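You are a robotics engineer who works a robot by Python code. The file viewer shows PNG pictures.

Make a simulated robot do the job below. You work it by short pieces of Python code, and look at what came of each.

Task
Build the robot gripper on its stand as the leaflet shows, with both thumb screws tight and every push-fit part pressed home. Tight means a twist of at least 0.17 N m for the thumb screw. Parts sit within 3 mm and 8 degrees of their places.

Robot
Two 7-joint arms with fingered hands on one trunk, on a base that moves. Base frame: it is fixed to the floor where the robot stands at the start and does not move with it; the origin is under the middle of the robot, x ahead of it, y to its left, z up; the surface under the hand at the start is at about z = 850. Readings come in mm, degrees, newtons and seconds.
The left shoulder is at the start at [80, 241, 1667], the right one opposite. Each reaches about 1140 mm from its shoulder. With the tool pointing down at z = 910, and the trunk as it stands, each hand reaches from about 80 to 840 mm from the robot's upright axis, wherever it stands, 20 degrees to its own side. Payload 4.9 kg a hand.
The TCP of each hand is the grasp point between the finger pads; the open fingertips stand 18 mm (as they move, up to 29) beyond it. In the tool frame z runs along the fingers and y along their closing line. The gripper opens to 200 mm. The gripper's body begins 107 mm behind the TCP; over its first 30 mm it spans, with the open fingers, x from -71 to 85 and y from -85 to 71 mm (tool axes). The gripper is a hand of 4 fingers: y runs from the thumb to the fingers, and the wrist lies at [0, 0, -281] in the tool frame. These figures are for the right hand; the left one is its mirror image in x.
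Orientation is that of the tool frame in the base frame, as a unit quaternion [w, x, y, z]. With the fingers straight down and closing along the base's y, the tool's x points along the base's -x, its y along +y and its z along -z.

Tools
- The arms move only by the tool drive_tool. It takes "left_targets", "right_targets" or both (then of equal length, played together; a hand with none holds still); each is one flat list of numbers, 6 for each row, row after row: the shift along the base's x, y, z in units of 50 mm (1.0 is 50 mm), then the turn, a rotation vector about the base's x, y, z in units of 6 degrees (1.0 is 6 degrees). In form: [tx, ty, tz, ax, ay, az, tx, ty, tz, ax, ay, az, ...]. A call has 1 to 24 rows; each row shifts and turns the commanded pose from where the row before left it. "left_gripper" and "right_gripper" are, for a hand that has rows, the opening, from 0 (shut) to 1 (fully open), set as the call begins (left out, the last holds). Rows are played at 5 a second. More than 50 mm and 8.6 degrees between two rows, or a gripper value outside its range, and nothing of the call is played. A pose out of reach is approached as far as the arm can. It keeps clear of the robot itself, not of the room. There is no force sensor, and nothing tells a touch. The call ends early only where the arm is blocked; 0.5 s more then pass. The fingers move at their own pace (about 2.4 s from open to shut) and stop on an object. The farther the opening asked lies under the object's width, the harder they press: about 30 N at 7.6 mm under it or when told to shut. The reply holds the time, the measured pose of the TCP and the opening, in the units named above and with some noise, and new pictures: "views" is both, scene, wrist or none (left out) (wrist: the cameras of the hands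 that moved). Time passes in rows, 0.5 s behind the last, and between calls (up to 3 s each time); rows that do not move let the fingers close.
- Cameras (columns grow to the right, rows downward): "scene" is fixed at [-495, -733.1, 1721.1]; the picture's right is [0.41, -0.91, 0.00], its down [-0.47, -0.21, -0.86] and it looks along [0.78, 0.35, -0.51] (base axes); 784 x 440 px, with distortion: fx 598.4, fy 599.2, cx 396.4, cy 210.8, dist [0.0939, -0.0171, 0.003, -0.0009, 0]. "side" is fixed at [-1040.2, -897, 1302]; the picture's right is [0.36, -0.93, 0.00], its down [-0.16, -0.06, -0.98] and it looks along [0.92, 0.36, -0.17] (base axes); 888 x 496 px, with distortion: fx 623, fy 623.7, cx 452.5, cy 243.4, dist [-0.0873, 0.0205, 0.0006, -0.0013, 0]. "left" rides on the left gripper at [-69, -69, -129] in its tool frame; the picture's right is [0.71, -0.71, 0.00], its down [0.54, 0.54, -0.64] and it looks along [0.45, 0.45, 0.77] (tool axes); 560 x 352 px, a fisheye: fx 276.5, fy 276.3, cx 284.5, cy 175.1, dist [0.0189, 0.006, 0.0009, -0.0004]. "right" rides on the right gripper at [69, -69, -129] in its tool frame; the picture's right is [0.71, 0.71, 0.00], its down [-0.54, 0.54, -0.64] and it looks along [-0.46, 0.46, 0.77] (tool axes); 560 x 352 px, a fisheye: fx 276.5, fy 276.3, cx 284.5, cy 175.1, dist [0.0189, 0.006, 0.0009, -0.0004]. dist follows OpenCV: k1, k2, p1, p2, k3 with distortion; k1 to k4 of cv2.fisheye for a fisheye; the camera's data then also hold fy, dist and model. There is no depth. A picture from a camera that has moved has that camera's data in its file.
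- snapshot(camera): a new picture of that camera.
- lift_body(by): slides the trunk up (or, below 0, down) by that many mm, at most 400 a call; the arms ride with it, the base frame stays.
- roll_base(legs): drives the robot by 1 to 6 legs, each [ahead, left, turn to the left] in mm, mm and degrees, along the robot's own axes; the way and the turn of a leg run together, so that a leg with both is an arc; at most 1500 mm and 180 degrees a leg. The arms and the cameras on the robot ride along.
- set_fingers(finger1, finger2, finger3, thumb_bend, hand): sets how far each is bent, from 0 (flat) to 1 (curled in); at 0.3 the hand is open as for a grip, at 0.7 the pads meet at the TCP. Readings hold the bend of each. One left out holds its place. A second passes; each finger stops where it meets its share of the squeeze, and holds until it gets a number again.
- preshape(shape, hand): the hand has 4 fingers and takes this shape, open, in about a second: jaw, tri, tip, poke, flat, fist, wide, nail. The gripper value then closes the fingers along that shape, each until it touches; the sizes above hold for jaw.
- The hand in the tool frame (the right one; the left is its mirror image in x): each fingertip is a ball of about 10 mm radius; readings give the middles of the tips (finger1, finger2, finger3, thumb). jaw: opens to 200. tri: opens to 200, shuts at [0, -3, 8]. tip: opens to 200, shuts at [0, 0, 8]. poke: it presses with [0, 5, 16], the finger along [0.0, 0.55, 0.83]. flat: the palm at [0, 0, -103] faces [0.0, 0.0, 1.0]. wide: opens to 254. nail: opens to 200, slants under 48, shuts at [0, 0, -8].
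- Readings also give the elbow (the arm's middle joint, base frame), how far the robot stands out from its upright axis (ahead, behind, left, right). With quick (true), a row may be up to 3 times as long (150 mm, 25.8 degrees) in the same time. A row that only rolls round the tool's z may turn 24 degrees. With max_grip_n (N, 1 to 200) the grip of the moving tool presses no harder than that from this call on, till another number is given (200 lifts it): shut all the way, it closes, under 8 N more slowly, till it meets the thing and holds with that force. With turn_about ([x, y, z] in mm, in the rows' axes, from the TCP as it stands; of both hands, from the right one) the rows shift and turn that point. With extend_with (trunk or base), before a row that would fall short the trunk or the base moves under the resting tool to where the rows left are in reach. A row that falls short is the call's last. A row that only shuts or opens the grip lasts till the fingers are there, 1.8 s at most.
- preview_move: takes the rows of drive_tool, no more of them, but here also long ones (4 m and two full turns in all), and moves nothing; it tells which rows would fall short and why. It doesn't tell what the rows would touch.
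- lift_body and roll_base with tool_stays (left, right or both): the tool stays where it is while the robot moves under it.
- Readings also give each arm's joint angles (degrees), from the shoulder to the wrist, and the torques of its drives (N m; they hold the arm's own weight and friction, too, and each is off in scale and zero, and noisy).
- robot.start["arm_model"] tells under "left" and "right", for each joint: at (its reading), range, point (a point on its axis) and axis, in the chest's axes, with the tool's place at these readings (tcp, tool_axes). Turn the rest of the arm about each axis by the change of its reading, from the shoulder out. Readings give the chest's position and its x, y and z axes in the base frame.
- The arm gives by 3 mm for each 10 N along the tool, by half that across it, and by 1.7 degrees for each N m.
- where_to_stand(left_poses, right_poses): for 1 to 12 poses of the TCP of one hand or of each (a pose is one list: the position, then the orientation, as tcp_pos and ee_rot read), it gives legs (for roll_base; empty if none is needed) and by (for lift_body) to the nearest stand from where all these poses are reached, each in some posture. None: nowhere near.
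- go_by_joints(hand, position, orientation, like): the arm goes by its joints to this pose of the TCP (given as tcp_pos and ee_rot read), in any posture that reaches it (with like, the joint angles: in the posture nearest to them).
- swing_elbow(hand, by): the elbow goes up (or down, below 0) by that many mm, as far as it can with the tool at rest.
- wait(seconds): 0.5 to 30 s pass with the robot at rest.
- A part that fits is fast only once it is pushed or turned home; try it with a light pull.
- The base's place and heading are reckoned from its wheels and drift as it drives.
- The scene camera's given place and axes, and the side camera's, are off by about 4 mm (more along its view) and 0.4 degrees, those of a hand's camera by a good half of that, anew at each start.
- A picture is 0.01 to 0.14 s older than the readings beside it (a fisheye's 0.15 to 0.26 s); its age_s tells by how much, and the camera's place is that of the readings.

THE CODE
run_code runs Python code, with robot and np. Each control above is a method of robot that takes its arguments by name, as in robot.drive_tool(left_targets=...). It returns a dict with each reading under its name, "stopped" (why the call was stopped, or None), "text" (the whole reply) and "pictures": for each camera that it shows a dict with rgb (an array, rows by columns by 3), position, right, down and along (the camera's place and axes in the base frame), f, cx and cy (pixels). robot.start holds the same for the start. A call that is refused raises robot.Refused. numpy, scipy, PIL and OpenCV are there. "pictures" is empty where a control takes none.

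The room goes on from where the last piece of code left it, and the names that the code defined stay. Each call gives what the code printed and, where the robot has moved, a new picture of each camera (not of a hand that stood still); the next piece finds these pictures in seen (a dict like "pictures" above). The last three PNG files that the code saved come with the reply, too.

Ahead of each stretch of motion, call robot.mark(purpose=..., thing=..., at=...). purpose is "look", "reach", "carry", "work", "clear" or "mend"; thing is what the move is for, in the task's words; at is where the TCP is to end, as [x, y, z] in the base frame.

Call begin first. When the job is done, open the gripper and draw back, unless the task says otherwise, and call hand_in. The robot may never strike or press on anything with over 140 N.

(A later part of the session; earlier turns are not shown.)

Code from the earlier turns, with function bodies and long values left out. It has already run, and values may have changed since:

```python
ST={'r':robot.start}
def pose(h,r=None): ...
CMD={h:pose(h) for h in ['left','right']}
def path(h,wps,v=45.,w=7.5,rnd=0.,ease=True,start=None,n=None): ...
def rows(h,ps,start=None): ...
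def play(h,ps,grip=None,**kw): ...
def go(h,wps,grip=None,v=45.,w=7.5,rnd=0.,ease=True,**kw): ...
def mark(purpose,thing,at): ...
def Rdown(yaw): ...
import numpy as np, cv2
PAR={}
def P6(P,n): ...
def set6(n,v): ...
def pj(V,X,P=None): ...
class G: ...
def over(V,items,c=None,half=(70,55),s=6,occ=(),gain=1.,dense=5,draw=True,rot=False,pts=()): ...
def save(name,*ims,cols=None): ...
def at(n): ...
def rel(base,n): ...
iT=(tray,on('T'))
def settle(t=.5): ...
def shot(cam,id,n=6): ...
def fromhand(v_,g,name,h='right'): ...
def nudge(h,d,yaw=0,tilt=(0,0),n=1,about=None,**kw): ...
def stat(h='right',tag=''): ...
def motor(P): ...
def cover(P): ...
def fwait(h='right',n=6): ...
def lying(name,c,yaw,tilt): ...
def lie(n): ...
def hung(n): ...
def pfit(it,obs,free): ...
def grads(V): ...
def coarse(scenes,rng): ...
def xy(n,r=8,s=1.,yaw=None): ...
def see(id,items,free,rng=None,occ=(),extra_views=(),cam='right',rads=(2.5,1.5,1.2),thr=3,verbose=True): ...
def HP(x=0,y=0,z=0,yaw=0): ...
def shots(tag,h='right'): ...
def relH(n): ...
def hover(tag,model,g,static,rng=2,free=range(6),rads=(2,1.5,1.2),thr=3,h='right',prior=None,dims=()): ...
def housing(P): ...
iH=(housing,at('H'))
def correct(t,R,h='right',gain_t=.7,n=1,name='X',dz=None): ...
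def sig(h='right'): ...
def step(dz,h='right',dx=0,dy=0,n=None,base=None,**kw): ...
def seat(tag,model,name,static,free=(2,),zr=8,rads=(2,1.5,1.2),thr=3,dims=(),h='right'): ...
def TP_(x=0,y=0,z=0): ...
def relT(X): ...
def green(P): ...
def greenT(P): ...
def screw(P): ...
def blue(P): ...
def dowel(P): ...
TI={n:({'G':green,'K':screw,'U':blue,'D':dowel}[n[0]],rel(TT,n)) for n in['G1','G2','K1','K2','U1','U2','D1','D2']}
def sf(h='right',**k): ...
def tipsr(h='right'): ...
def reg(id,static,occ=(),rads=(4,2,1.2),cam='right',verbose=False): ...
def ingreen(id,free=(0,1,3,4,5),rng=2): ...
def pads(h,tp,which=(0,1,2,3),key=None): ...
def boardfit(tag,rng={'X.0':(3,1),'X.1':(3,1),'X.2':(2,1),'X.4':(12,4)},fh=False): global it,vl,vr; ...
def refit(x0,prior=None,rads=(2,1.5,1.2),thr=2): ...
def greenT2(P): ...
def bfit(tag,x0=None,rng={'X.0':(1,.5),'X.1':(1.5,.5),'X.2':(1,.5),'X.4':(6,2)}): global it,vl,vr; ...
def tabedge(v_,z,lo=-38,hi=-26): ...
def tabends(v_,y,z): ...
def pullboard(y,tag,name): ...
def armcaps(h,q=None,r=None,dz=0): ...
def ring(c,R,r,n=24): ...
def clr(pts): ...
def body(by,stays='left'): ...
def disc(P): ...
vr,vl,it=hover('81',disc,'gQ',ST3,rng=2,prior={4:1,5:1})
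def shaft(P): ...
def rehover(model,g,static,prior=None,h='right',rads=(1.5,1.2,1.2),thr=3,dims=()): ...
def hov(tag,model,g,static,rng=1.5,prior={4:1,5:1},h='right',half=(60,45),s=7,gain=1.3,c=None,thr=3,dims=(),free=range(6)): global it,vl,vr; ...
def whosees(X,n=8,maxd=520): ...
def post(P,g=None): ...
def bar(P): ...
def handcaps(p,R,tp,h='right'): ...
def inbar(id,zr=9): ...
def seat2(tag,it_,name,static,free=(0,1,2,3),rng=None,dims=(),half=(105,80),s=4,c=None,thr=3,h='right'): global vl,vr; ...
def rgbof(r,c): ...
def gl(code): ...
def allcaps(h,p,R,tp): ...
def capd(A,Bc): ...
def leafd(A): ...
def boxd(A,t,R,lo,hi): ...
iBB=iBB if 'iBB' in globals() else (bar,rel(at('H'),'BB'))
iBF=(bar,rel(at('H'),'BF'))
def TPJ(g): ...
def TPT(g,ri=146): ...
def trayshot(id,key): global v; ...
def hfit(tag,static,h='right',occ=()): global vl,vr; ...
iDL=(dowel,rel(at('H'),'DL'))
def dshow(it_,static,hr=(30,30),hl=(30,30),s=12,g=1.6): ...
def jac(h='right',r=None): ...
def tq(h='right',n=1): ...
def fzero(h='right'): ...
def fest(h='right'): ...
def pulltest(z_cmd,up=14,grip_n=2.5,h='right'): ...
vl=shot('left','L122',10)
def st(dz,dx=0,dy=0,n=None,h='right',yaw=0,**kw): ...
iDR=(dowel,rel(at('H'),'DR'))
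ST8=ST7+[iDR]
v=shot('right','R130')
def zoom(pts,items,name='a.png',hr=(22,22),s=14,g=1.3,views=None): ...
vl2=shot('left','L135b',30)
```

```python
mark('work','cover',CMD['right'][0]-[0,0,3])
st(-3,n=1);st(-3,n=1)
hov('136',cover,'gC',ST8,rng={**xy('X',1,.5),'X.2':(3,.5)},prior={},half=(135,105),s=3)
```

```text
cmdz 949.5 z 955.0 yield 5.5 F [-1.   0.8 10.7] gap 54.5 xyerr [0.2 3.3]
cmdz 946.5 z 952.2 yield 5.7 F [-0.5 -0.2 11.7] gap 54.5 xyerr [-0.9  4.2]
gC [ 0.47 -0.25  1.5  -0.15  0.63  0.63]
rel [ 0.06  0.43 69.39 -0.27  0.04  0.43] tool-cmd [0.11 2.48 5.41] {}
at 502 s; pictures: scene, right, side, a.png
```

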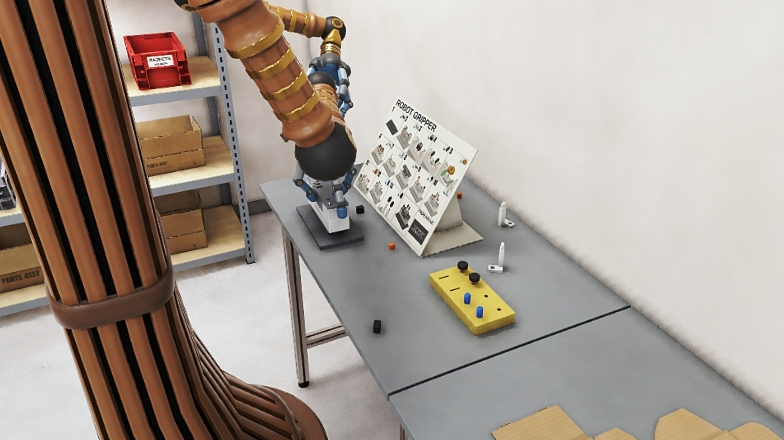

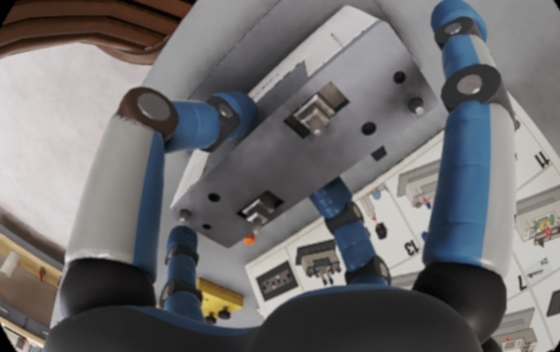

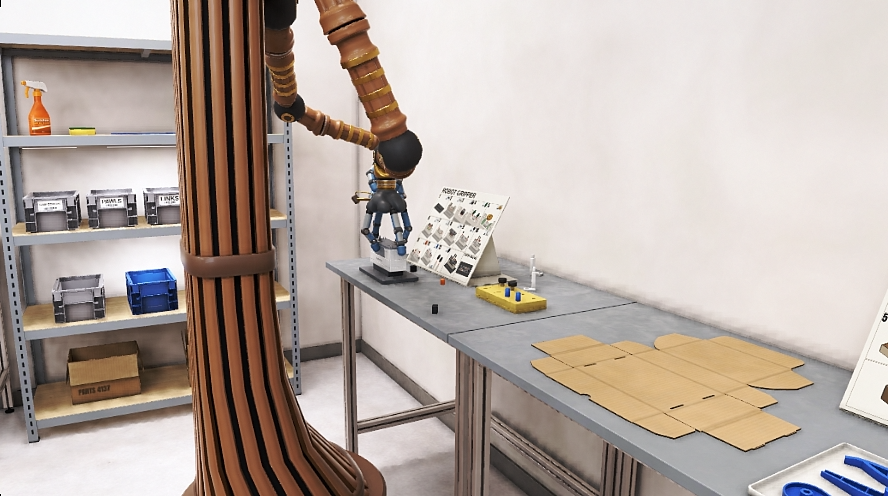

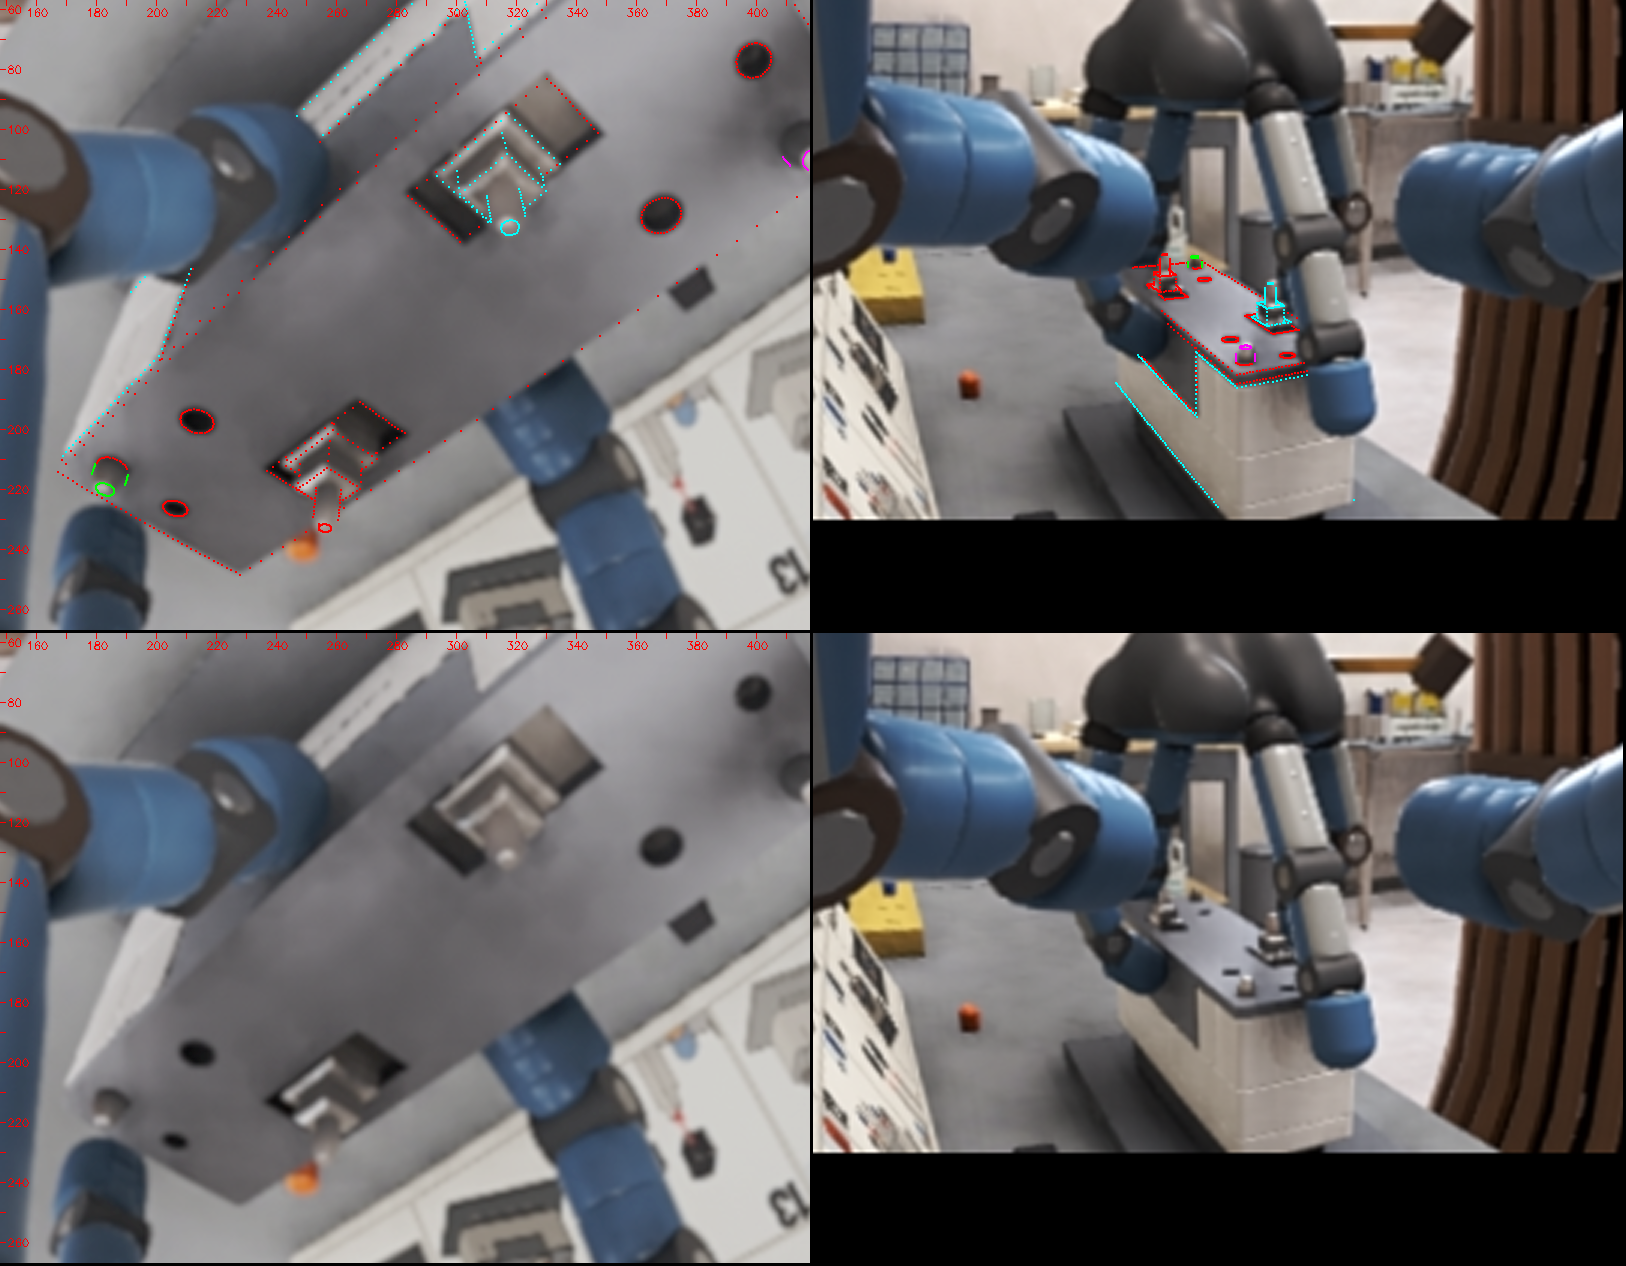

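```python
play('right',[CMD['right']]*2,grip=0,max_grip_n=32);fwait();print(fest())
st(-4,n=1);st(-3,n=1)
hov('137',cover,'gC',ST8,rng={**xy('X',1,.5),'X.2':(3,.5)},prior={},half=(135,105),s=3)
zoom([(vr,HP(-27,44.5,50)[0]),(vl,HP(27,44.5,45)[0]),(vl,HP(27,88,69)[0])],[it,iH],s=13,g=1.2)
```

```text
[-1.27 -0.85 11.3 ]
cmdz 942.5 z 949.3 yield 6.8 F [-1.2 -2.  19.2] gap 55.1 xyerr [0.  2.9]
cmdz 939.5 z 948.9 yield 9.4 F [-2.6 -2.5 23.9] gap 55.6 xyerr [0.2 3. ]
gC [ 1.   -0.45  5.05 -0.24  0.49  0.71]
rel [ 0.26  0.29 69.36 -0.22  0.02  0.55] tool-cmd [-0.2   2.51  8.82] {}
at 504 s; pictures: scene, side, a.png
```

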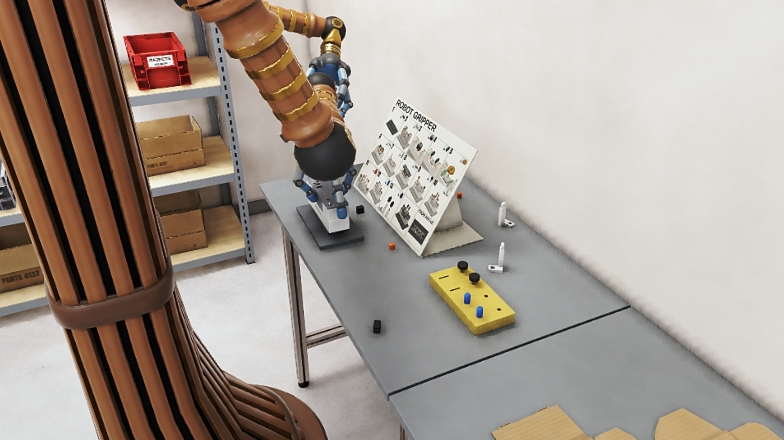

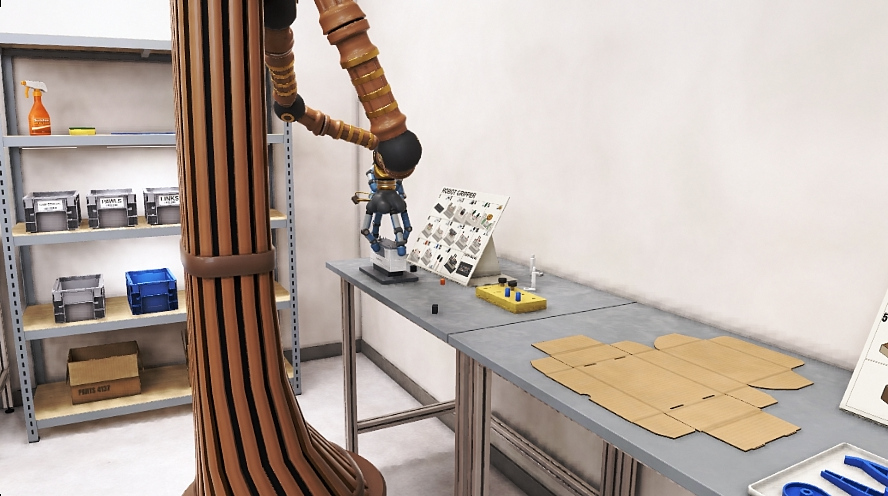

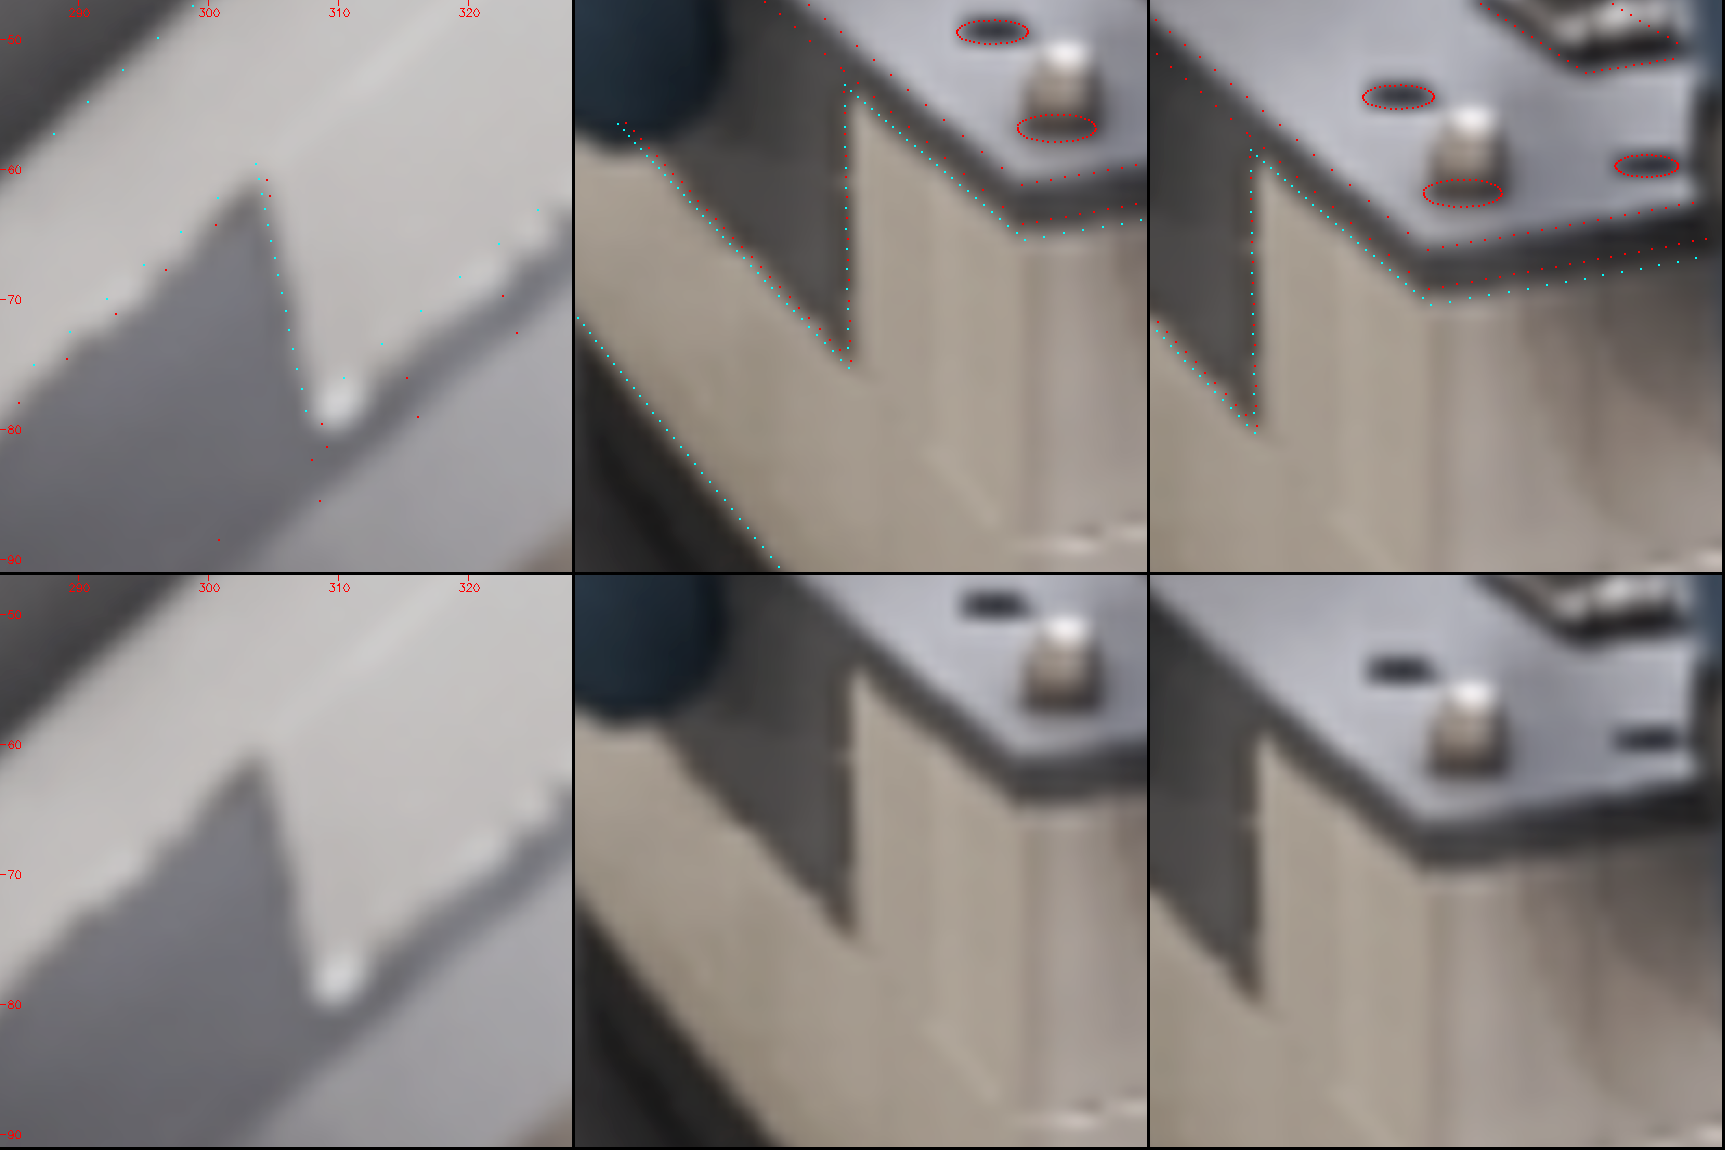

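```python
set6('C',[0,0,69.35,0,0,0]);iC=(cover,rel(at('H'),'C'))
mark('clear','cover',CMD['right'][0]+[0,0,80])
ps=path('right',[(CMD['right'][0]+[0,0,9],None)],n=2,ease=False)
play('right',ps+[ps[-1]],grip=74/200,max_grip_n=200);tipsr()
go('right',[(np.r_[CMD['right'][0][:2],1020],None)],v=28)
seat2('138',iC,'C',ST8,free=(0,1,2,3),half=(135,105),s=3)
K1=TI['K1'][1](PAR,None)[0];K2=TI['K2'][1](PAR,None)[0]
q0=np.array(ST['r']['right_joint angles']);print(q0)
```

```text
[[130.3, -0.2, -1.3], [0.3, 46.7, 7.0], [-128.9, 0.2, -0.5], [0.0, -45.2, 8.2]] [0.16, 0.56, 0.17, 0.55] 74.9
C [ 0.37 -0.18 69.5  -0.    0.    0.  ] {} tool-cmd [ 0.79  2.97 -2.4 ]
[ 11.5  26.3 -84.9  98.5  26.1 -99.9  77.8]
at 507 s; pictures: scene, right, side, a.png
```

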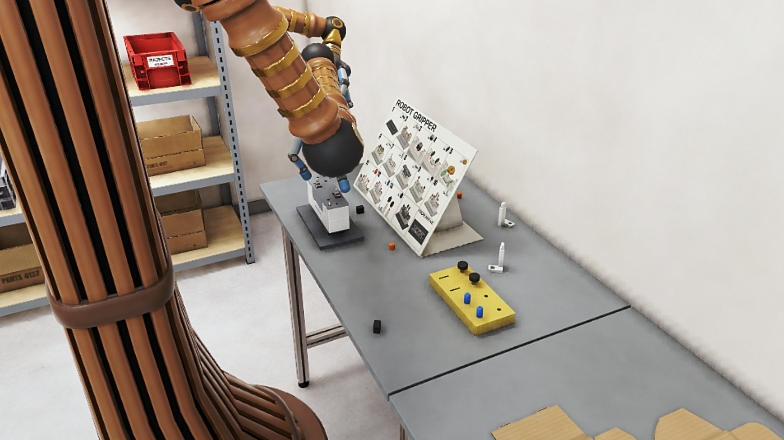

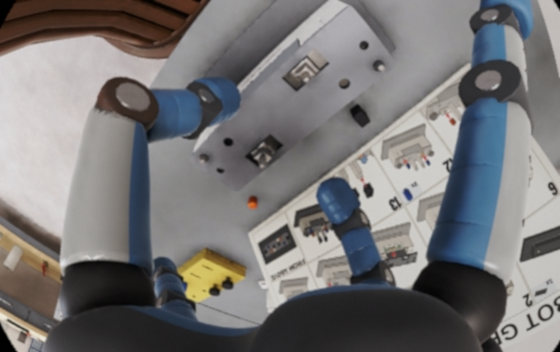

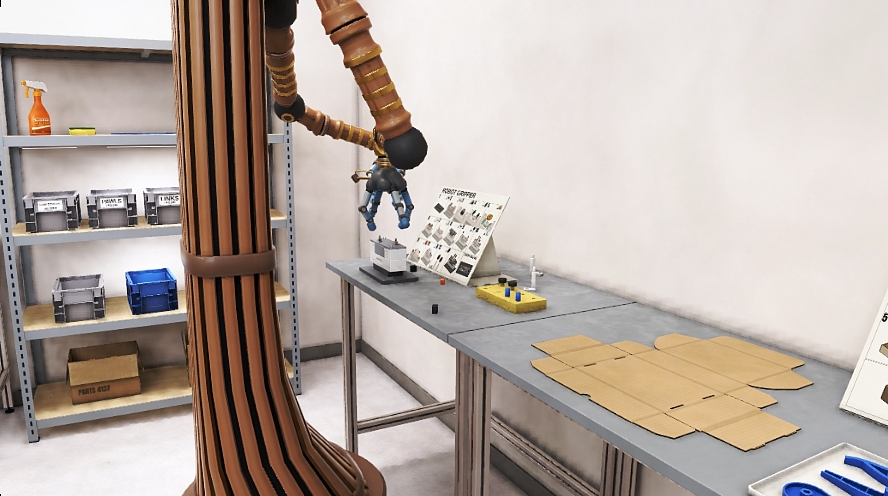

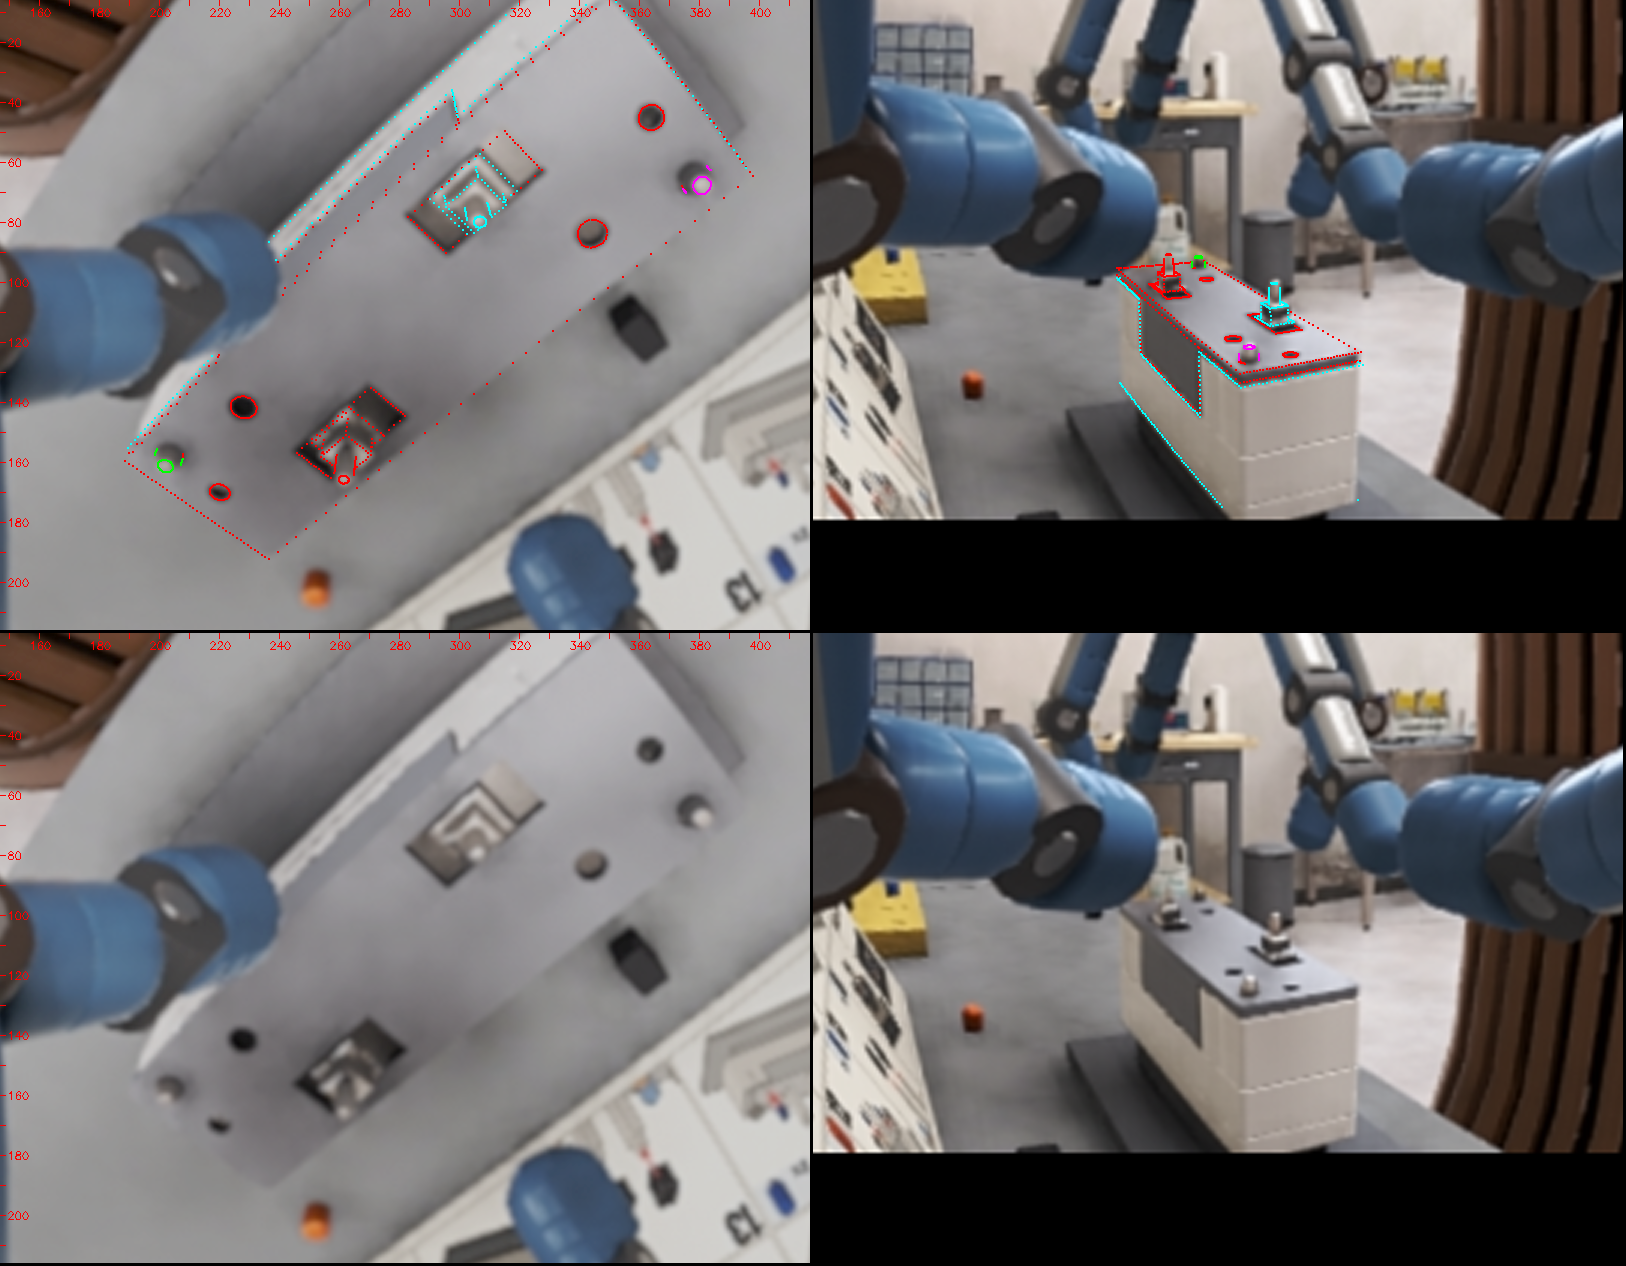

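```python
set6('C',[0.15,0.05,69.4,0,0,0]);SA=[iH,iC,iBB,iBF,iDL,iDR]
mark('reach','first thumb screw',K1)
ST['r']=robot.preshape(shape='jaw',hand='right')
pR=path('right',[([580,200,1010],Rdown(62)),([K1[0]-8,K1[1]+5,965],Rdown(125)),([K1[0]+.6,K1[1]-.5,928],Rdown(135))],rnd=1.0,w=8.2)
print(len(pR),min(leafd(allcaps('right',*x,TPJ(max(40,200-14*i)))) for i,x in enumerate(pR)))
play('right',pR,grip=40/200);settle();stat();print(ST['r']['right_joint angles'])
S_=trayshot('R139','K1')
c_=pj(v,K1[None])[0]
save('a.png',over(v,S_+[TI['K1']],half=(130,100),s=4,c=(283,120),gain=1.3),over(v,[TI['K1']],half=(40,40),s=10,c=c_,gain=2.5))
```

```text
19 86.54246558725515
 t 512.7 cmd [737.55  37.02 928.  ] err [-0.34  1.98 -0.7 ] rot [0.1 0.1 0.3] gap 39.8 tq [ 0.5  31.72 10.21  0.5  -0.42 -0.21 -0.14]
[44.2, 68.3, -128.9, 85.2, 66.1, -52.1, -78.6]
tool-cmd [-1.2   0.84 -2.43] part-tool [  0.6   -0.34 -28.49]
at 513 s; pictures: scene, right, side, a.png
```

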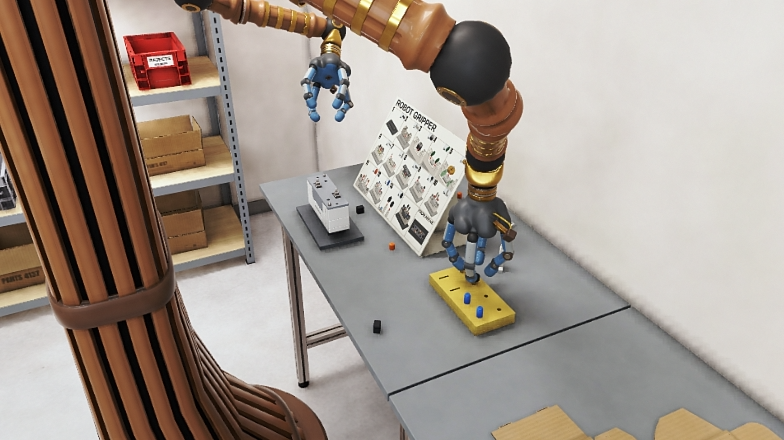

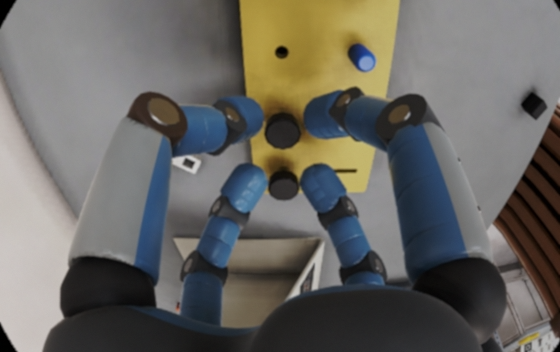

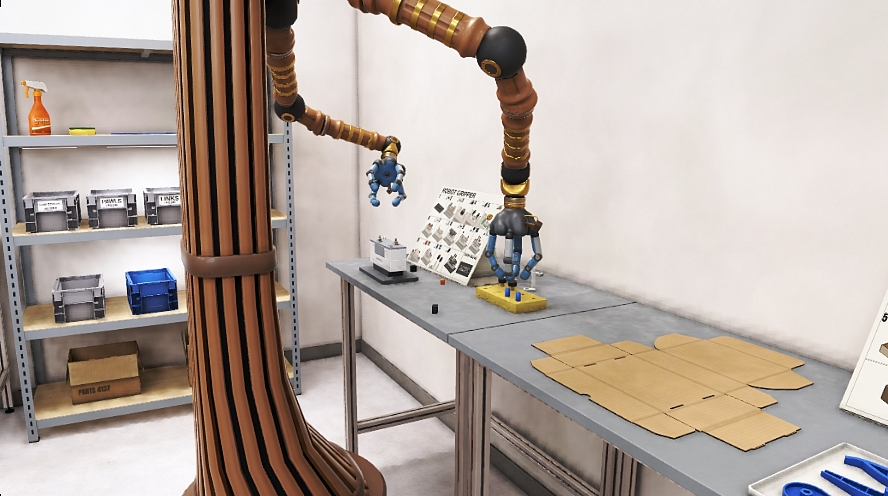

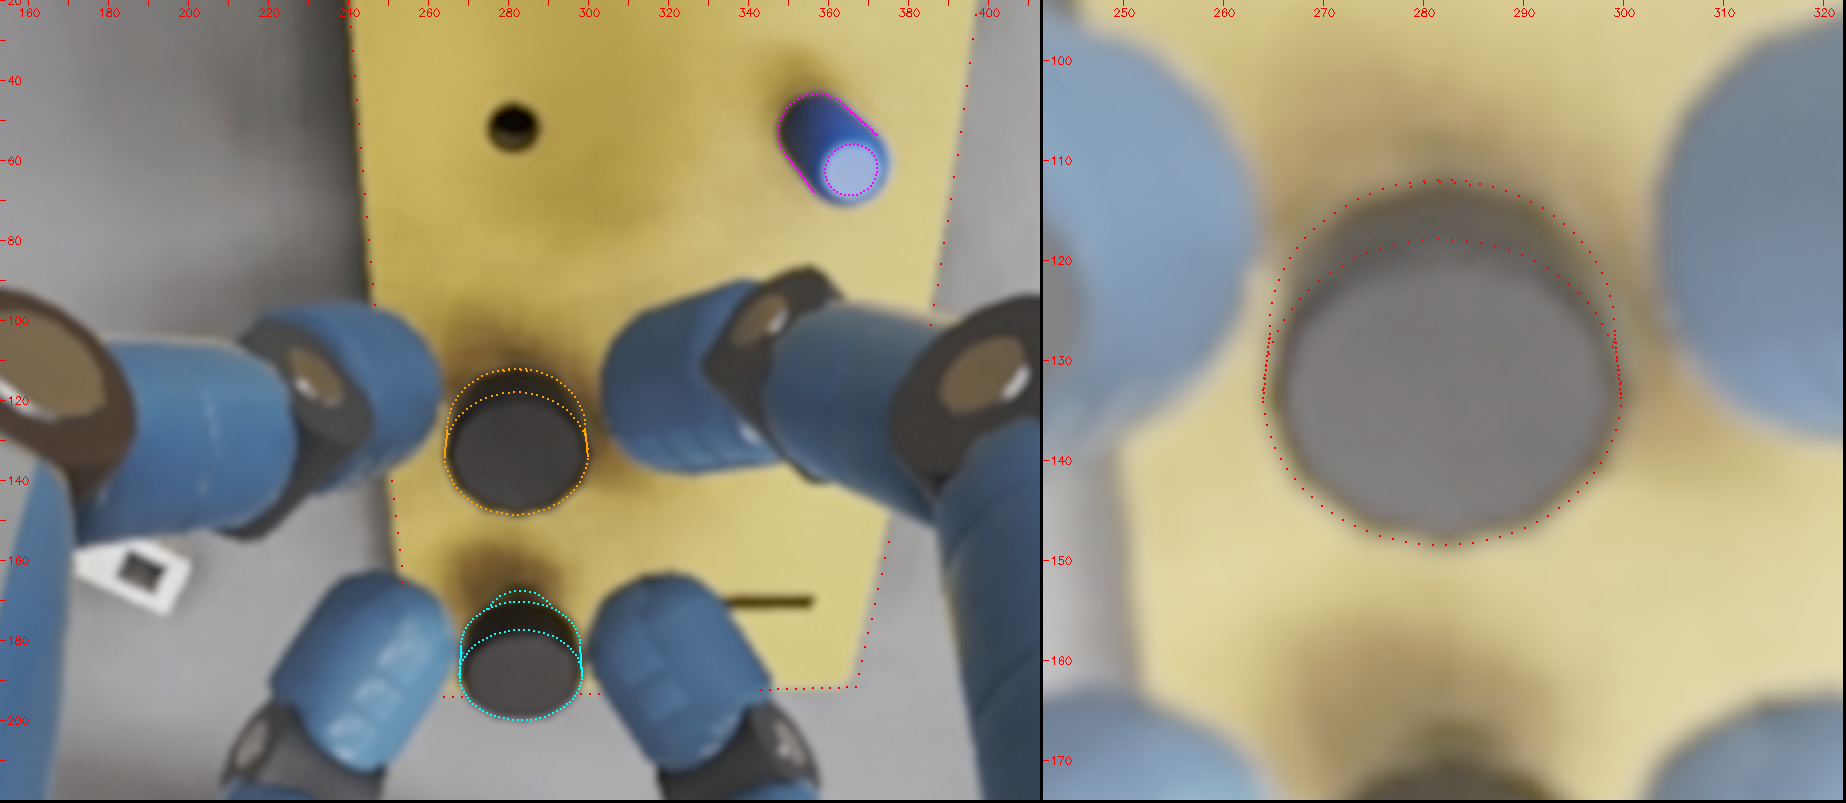

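```python
go('right',[(CMD['right'][0]+[.6,-.3,-25],None)],v=13,grip=33/200);settle()
S_=trayshot('R140','K1');c_=pj(v,K1[None])[0]
save('a.png',over(v,[TI['K1']],half=(45,45),s=9,c=c_,gain=2.2))
```

```text
tool-cmd [-1.47  0.39 -1.75] part-tool [ 0.27  0.41 -4.18]
at 514 s; pictures: scene, right, side, a.png
```

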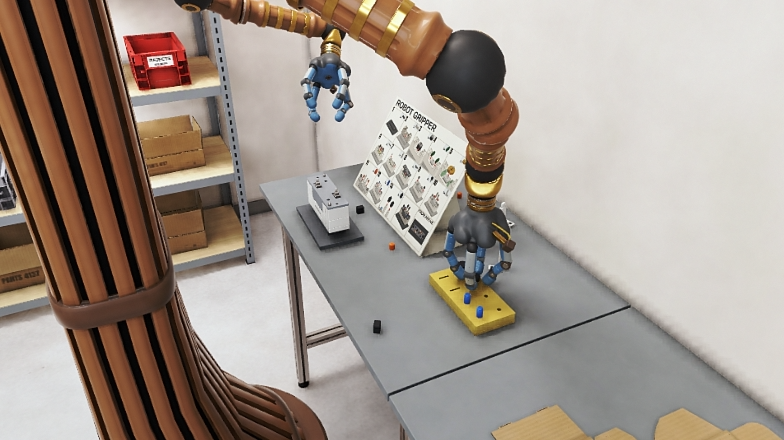

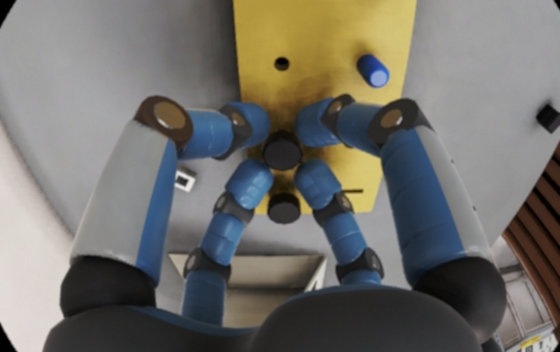

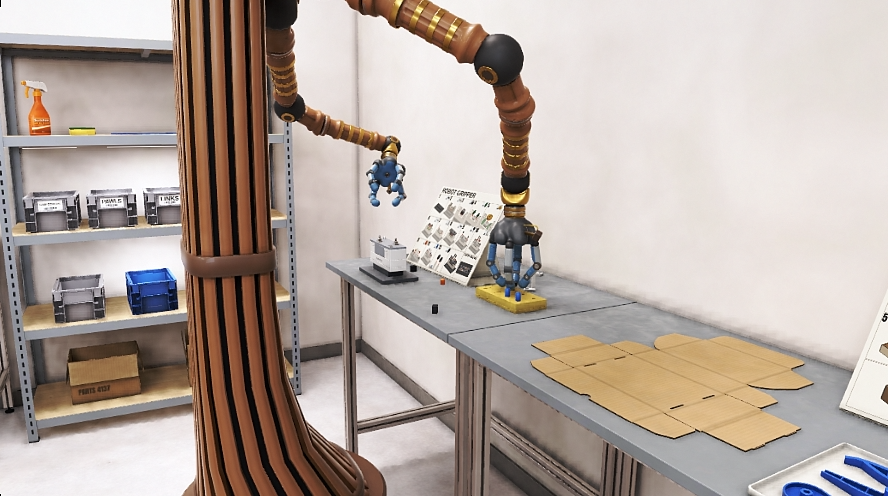

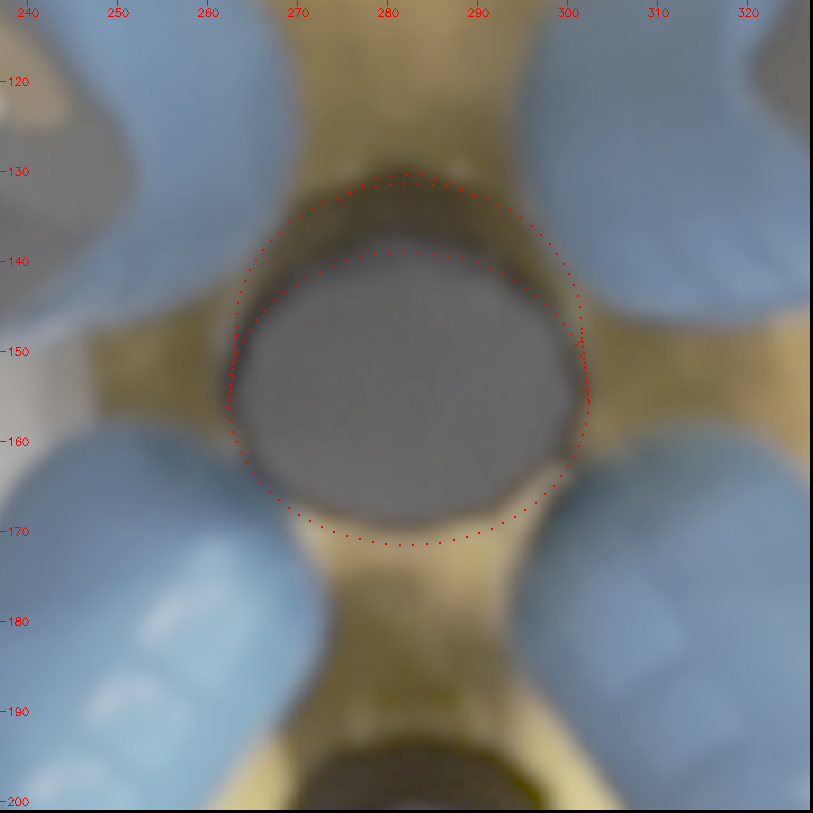

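```python
nudge('right',[.2,0,-.8],n=1)
play('right',[CMD['right']]*2,grip=0,max_grip_n=7);fwait();tipsr();fzero()
mark('carry','first thumb screw',HP(0,79,100)[0])
p0=CMD['right'][0];ps=path('right',[(p0+[0,0,20],None)],n=5,ease=False);ps+=path('right',[(p0+[0,0,48],None)],n=3,ease=False,start=ps[-1])
play('right',ps);tipsr();print(fest())
v=shot('right','R141');sc=shot('scene','sc141',10);sd=shot('side','sd141',20)
P_=pose('right')[0]-[0,0,30]
save('a.png',over(v,[iT],half=(50,50),s=6,c=(284,140),draw=False,gain=1.8),over(sc,[iT],half=(25,25),s=12,c=pj(sc,P_[None])[0],draw=False),over(sd,[iT],half=(25,25),s=12,c=pj(sd,P_[None])[0],draw=False))
```

```text
[[18.8, -0.4, 8.9], [-0.5, 20.6, 7.8], [-20.4, -0.4, 8.1], [0.3, -20.1, 7.6]] [0.66, 0.66, 0.66, 0.66] 20.8
[[19.3, -0.7, 9.1], [0.3, 20.3, 8.6], [-20.4, -0.4, 8.1], [0.3, -20.1, 7.6]] [0.66, 0.66, 0.66, 0.66] 20.4
[-0.7  -1.03  1.01]
at 519 s; pictures: scene, right, side, a.png
```

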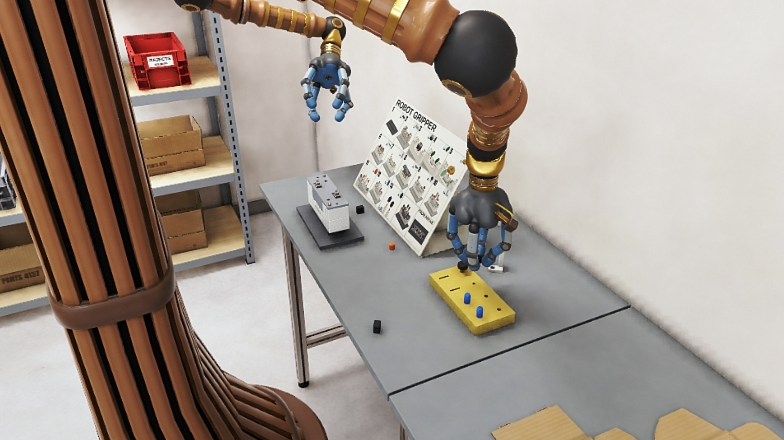

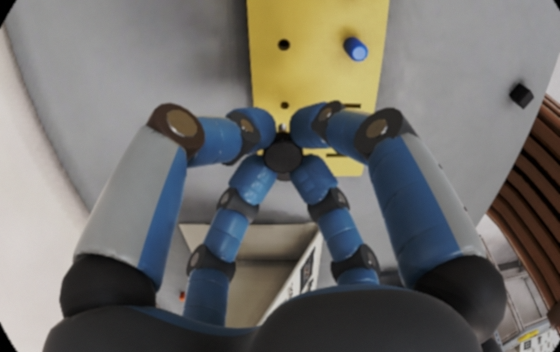

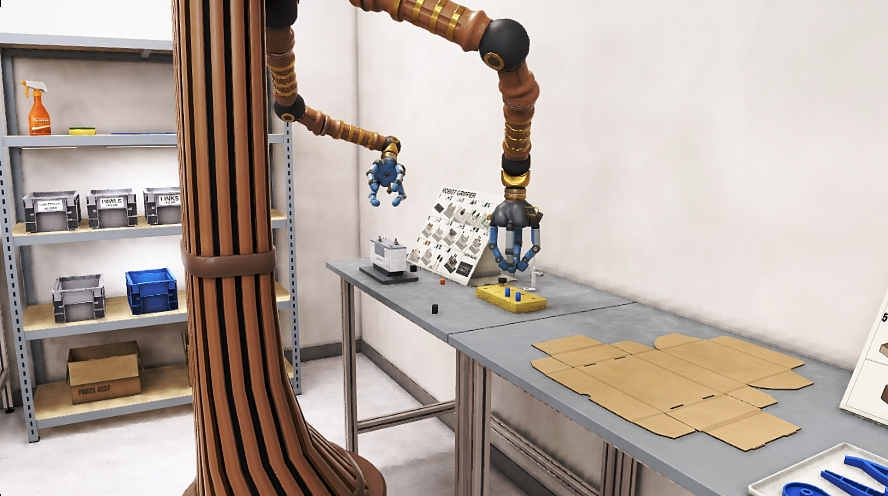

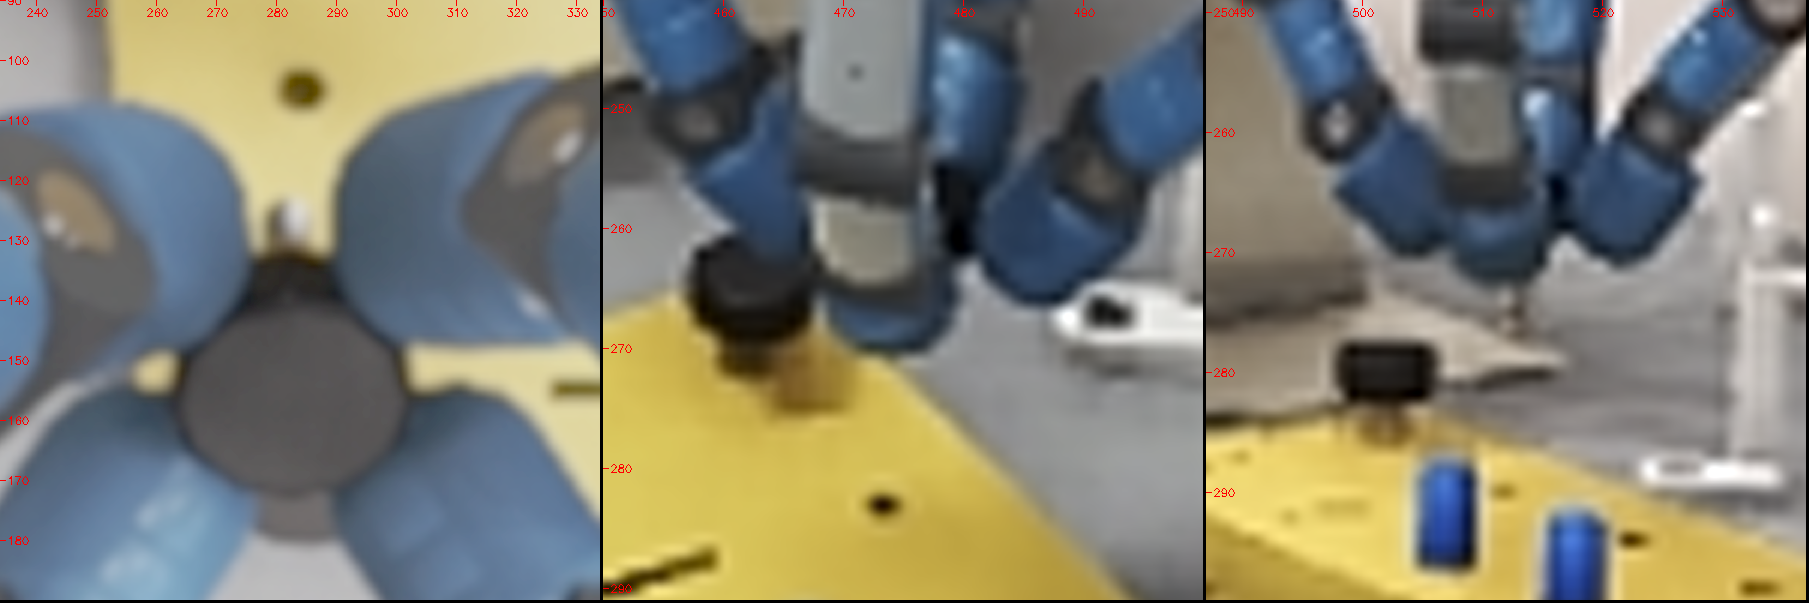

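```python
def screw2(P):
    g=G();g.cylinder(0,0,-P['kh'],0,P['kr'],16);g.cylinder(0,0,-P['kz'],-P['kh'],P['kcr'],8,False,True,3);g.cylinder(0,0,-P['kl'],-P['kz'],P['ks'],6,False,True,4);return g
PAR.update(kh=10.,kr=11.5,kz=20.5,kcr=5.5,kl=30.,ks=2.5)
iXk=(screw2,at('X'));set6('gK',[0,0,-3.4,0,0,0])
tgt=HP(0,79,111)[0]-[0,2.4,-2.0];p0,R0=CMD['right']
pR=path('right',[([715,55,1005],Rdown(145)),([600,190,1035],Rdown(175)),([tgt[0]+3,tgt[1]-10,1035],Rdown(222)),(tgt,Rdown(225))],rnd=1.0,w=8)
print(len(pR),min(leafd(allcaps('right',*x,TPJ(22))) for x in pR),min(capd(allcaps('right',*x,TPJ(22)),allcaps('left',*CMD['left'],TPJ(70))) for x in pR))
r=robot.preview_move(right_targets=rows('right',pR));print(r['text'])
```

```text
16 85.7640970058787 82.3504004618124
every row is in reach
right fingertips at the last pose, as now bent (base frame): [[756.0, 46.0, 988.0], [733.0, 64.0, 989.0], [751.0, 85.0, 989.0], [773.0, 67.0, 989.0]]
at 519 s; pictures: scene, side
```

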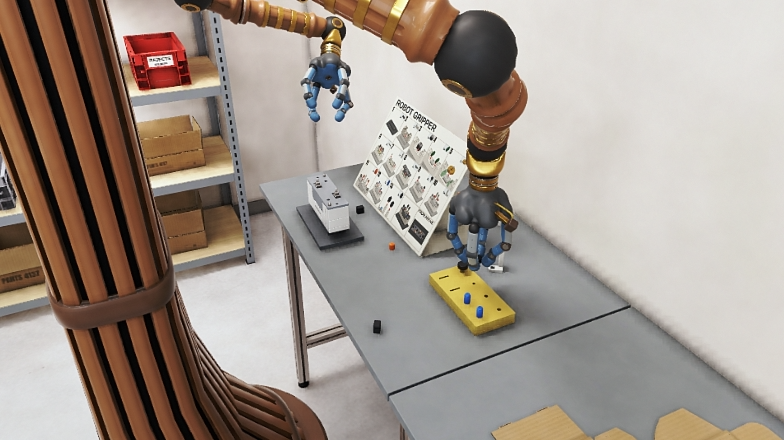

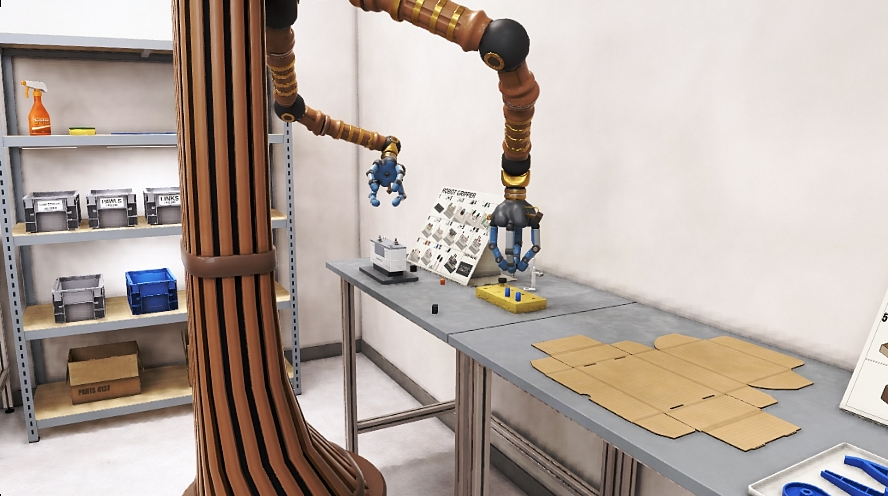

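```python
play('right',pR);settle();stat();print(ST['r']['right_joint angles']);tipsr()
hfit('142',SA)
fromhand(vr,'gK','X');print(relH('X'))
def kshow(X,it_=None,hr=(45,45),hl=(30,30),g=1.8):
    it_=it_ or iXk;ca=pj(vr,np.array(X)[None])[0];cb=pj(vl,np.array(X)[None])[0]
    save('a.png',over(vr,[it_]+SA,half=hr,s=8,c=ca,gain=g),over(vl,[it_]+SA,half=hl,s=12,c=cb,rot=True),over(vr,[it_],half=hr,s=8,c=ca,gain=g,draw=False),over(vl,[it_],half=hl,s=12,c=cb,rot=True,draw=False),cols=2)
kshow(HP(0,79,88)[0])
```

```text
t 522.8 cmd [534.98 530.75 997.07] err [-2.47  2.5   0.13] rot [0.  0.2 0.1] gap 21.4 tq [ 0.44 28.99  9.2  -0.28 -0.42  0.17 -0.25]
[-12.8, 69.2, -118.4, 85.7, 68.6, -61.7, -116.3]
[[19.2, -0.9, 8.0], [-0.1, 18.2, 7.1], [-20.4, -0.4, 8.1], [0.1, -20.0, 8.3]] [0.66, 0.67, 0.66, 0.65] 21.4
tool in H [ -1.73  79.86 112.7 ] tilt [-0.62  0.06] tool-cmd [-1.72  3.28 -0.3 ] vL [ 1.11 -0.73 -0.97 -0.14  0.17  0.17]
[  -1.77   79.87  109.3  -134.21    0.06    0.62]
at 523 s; pictures: scene, right, side, a.png
```

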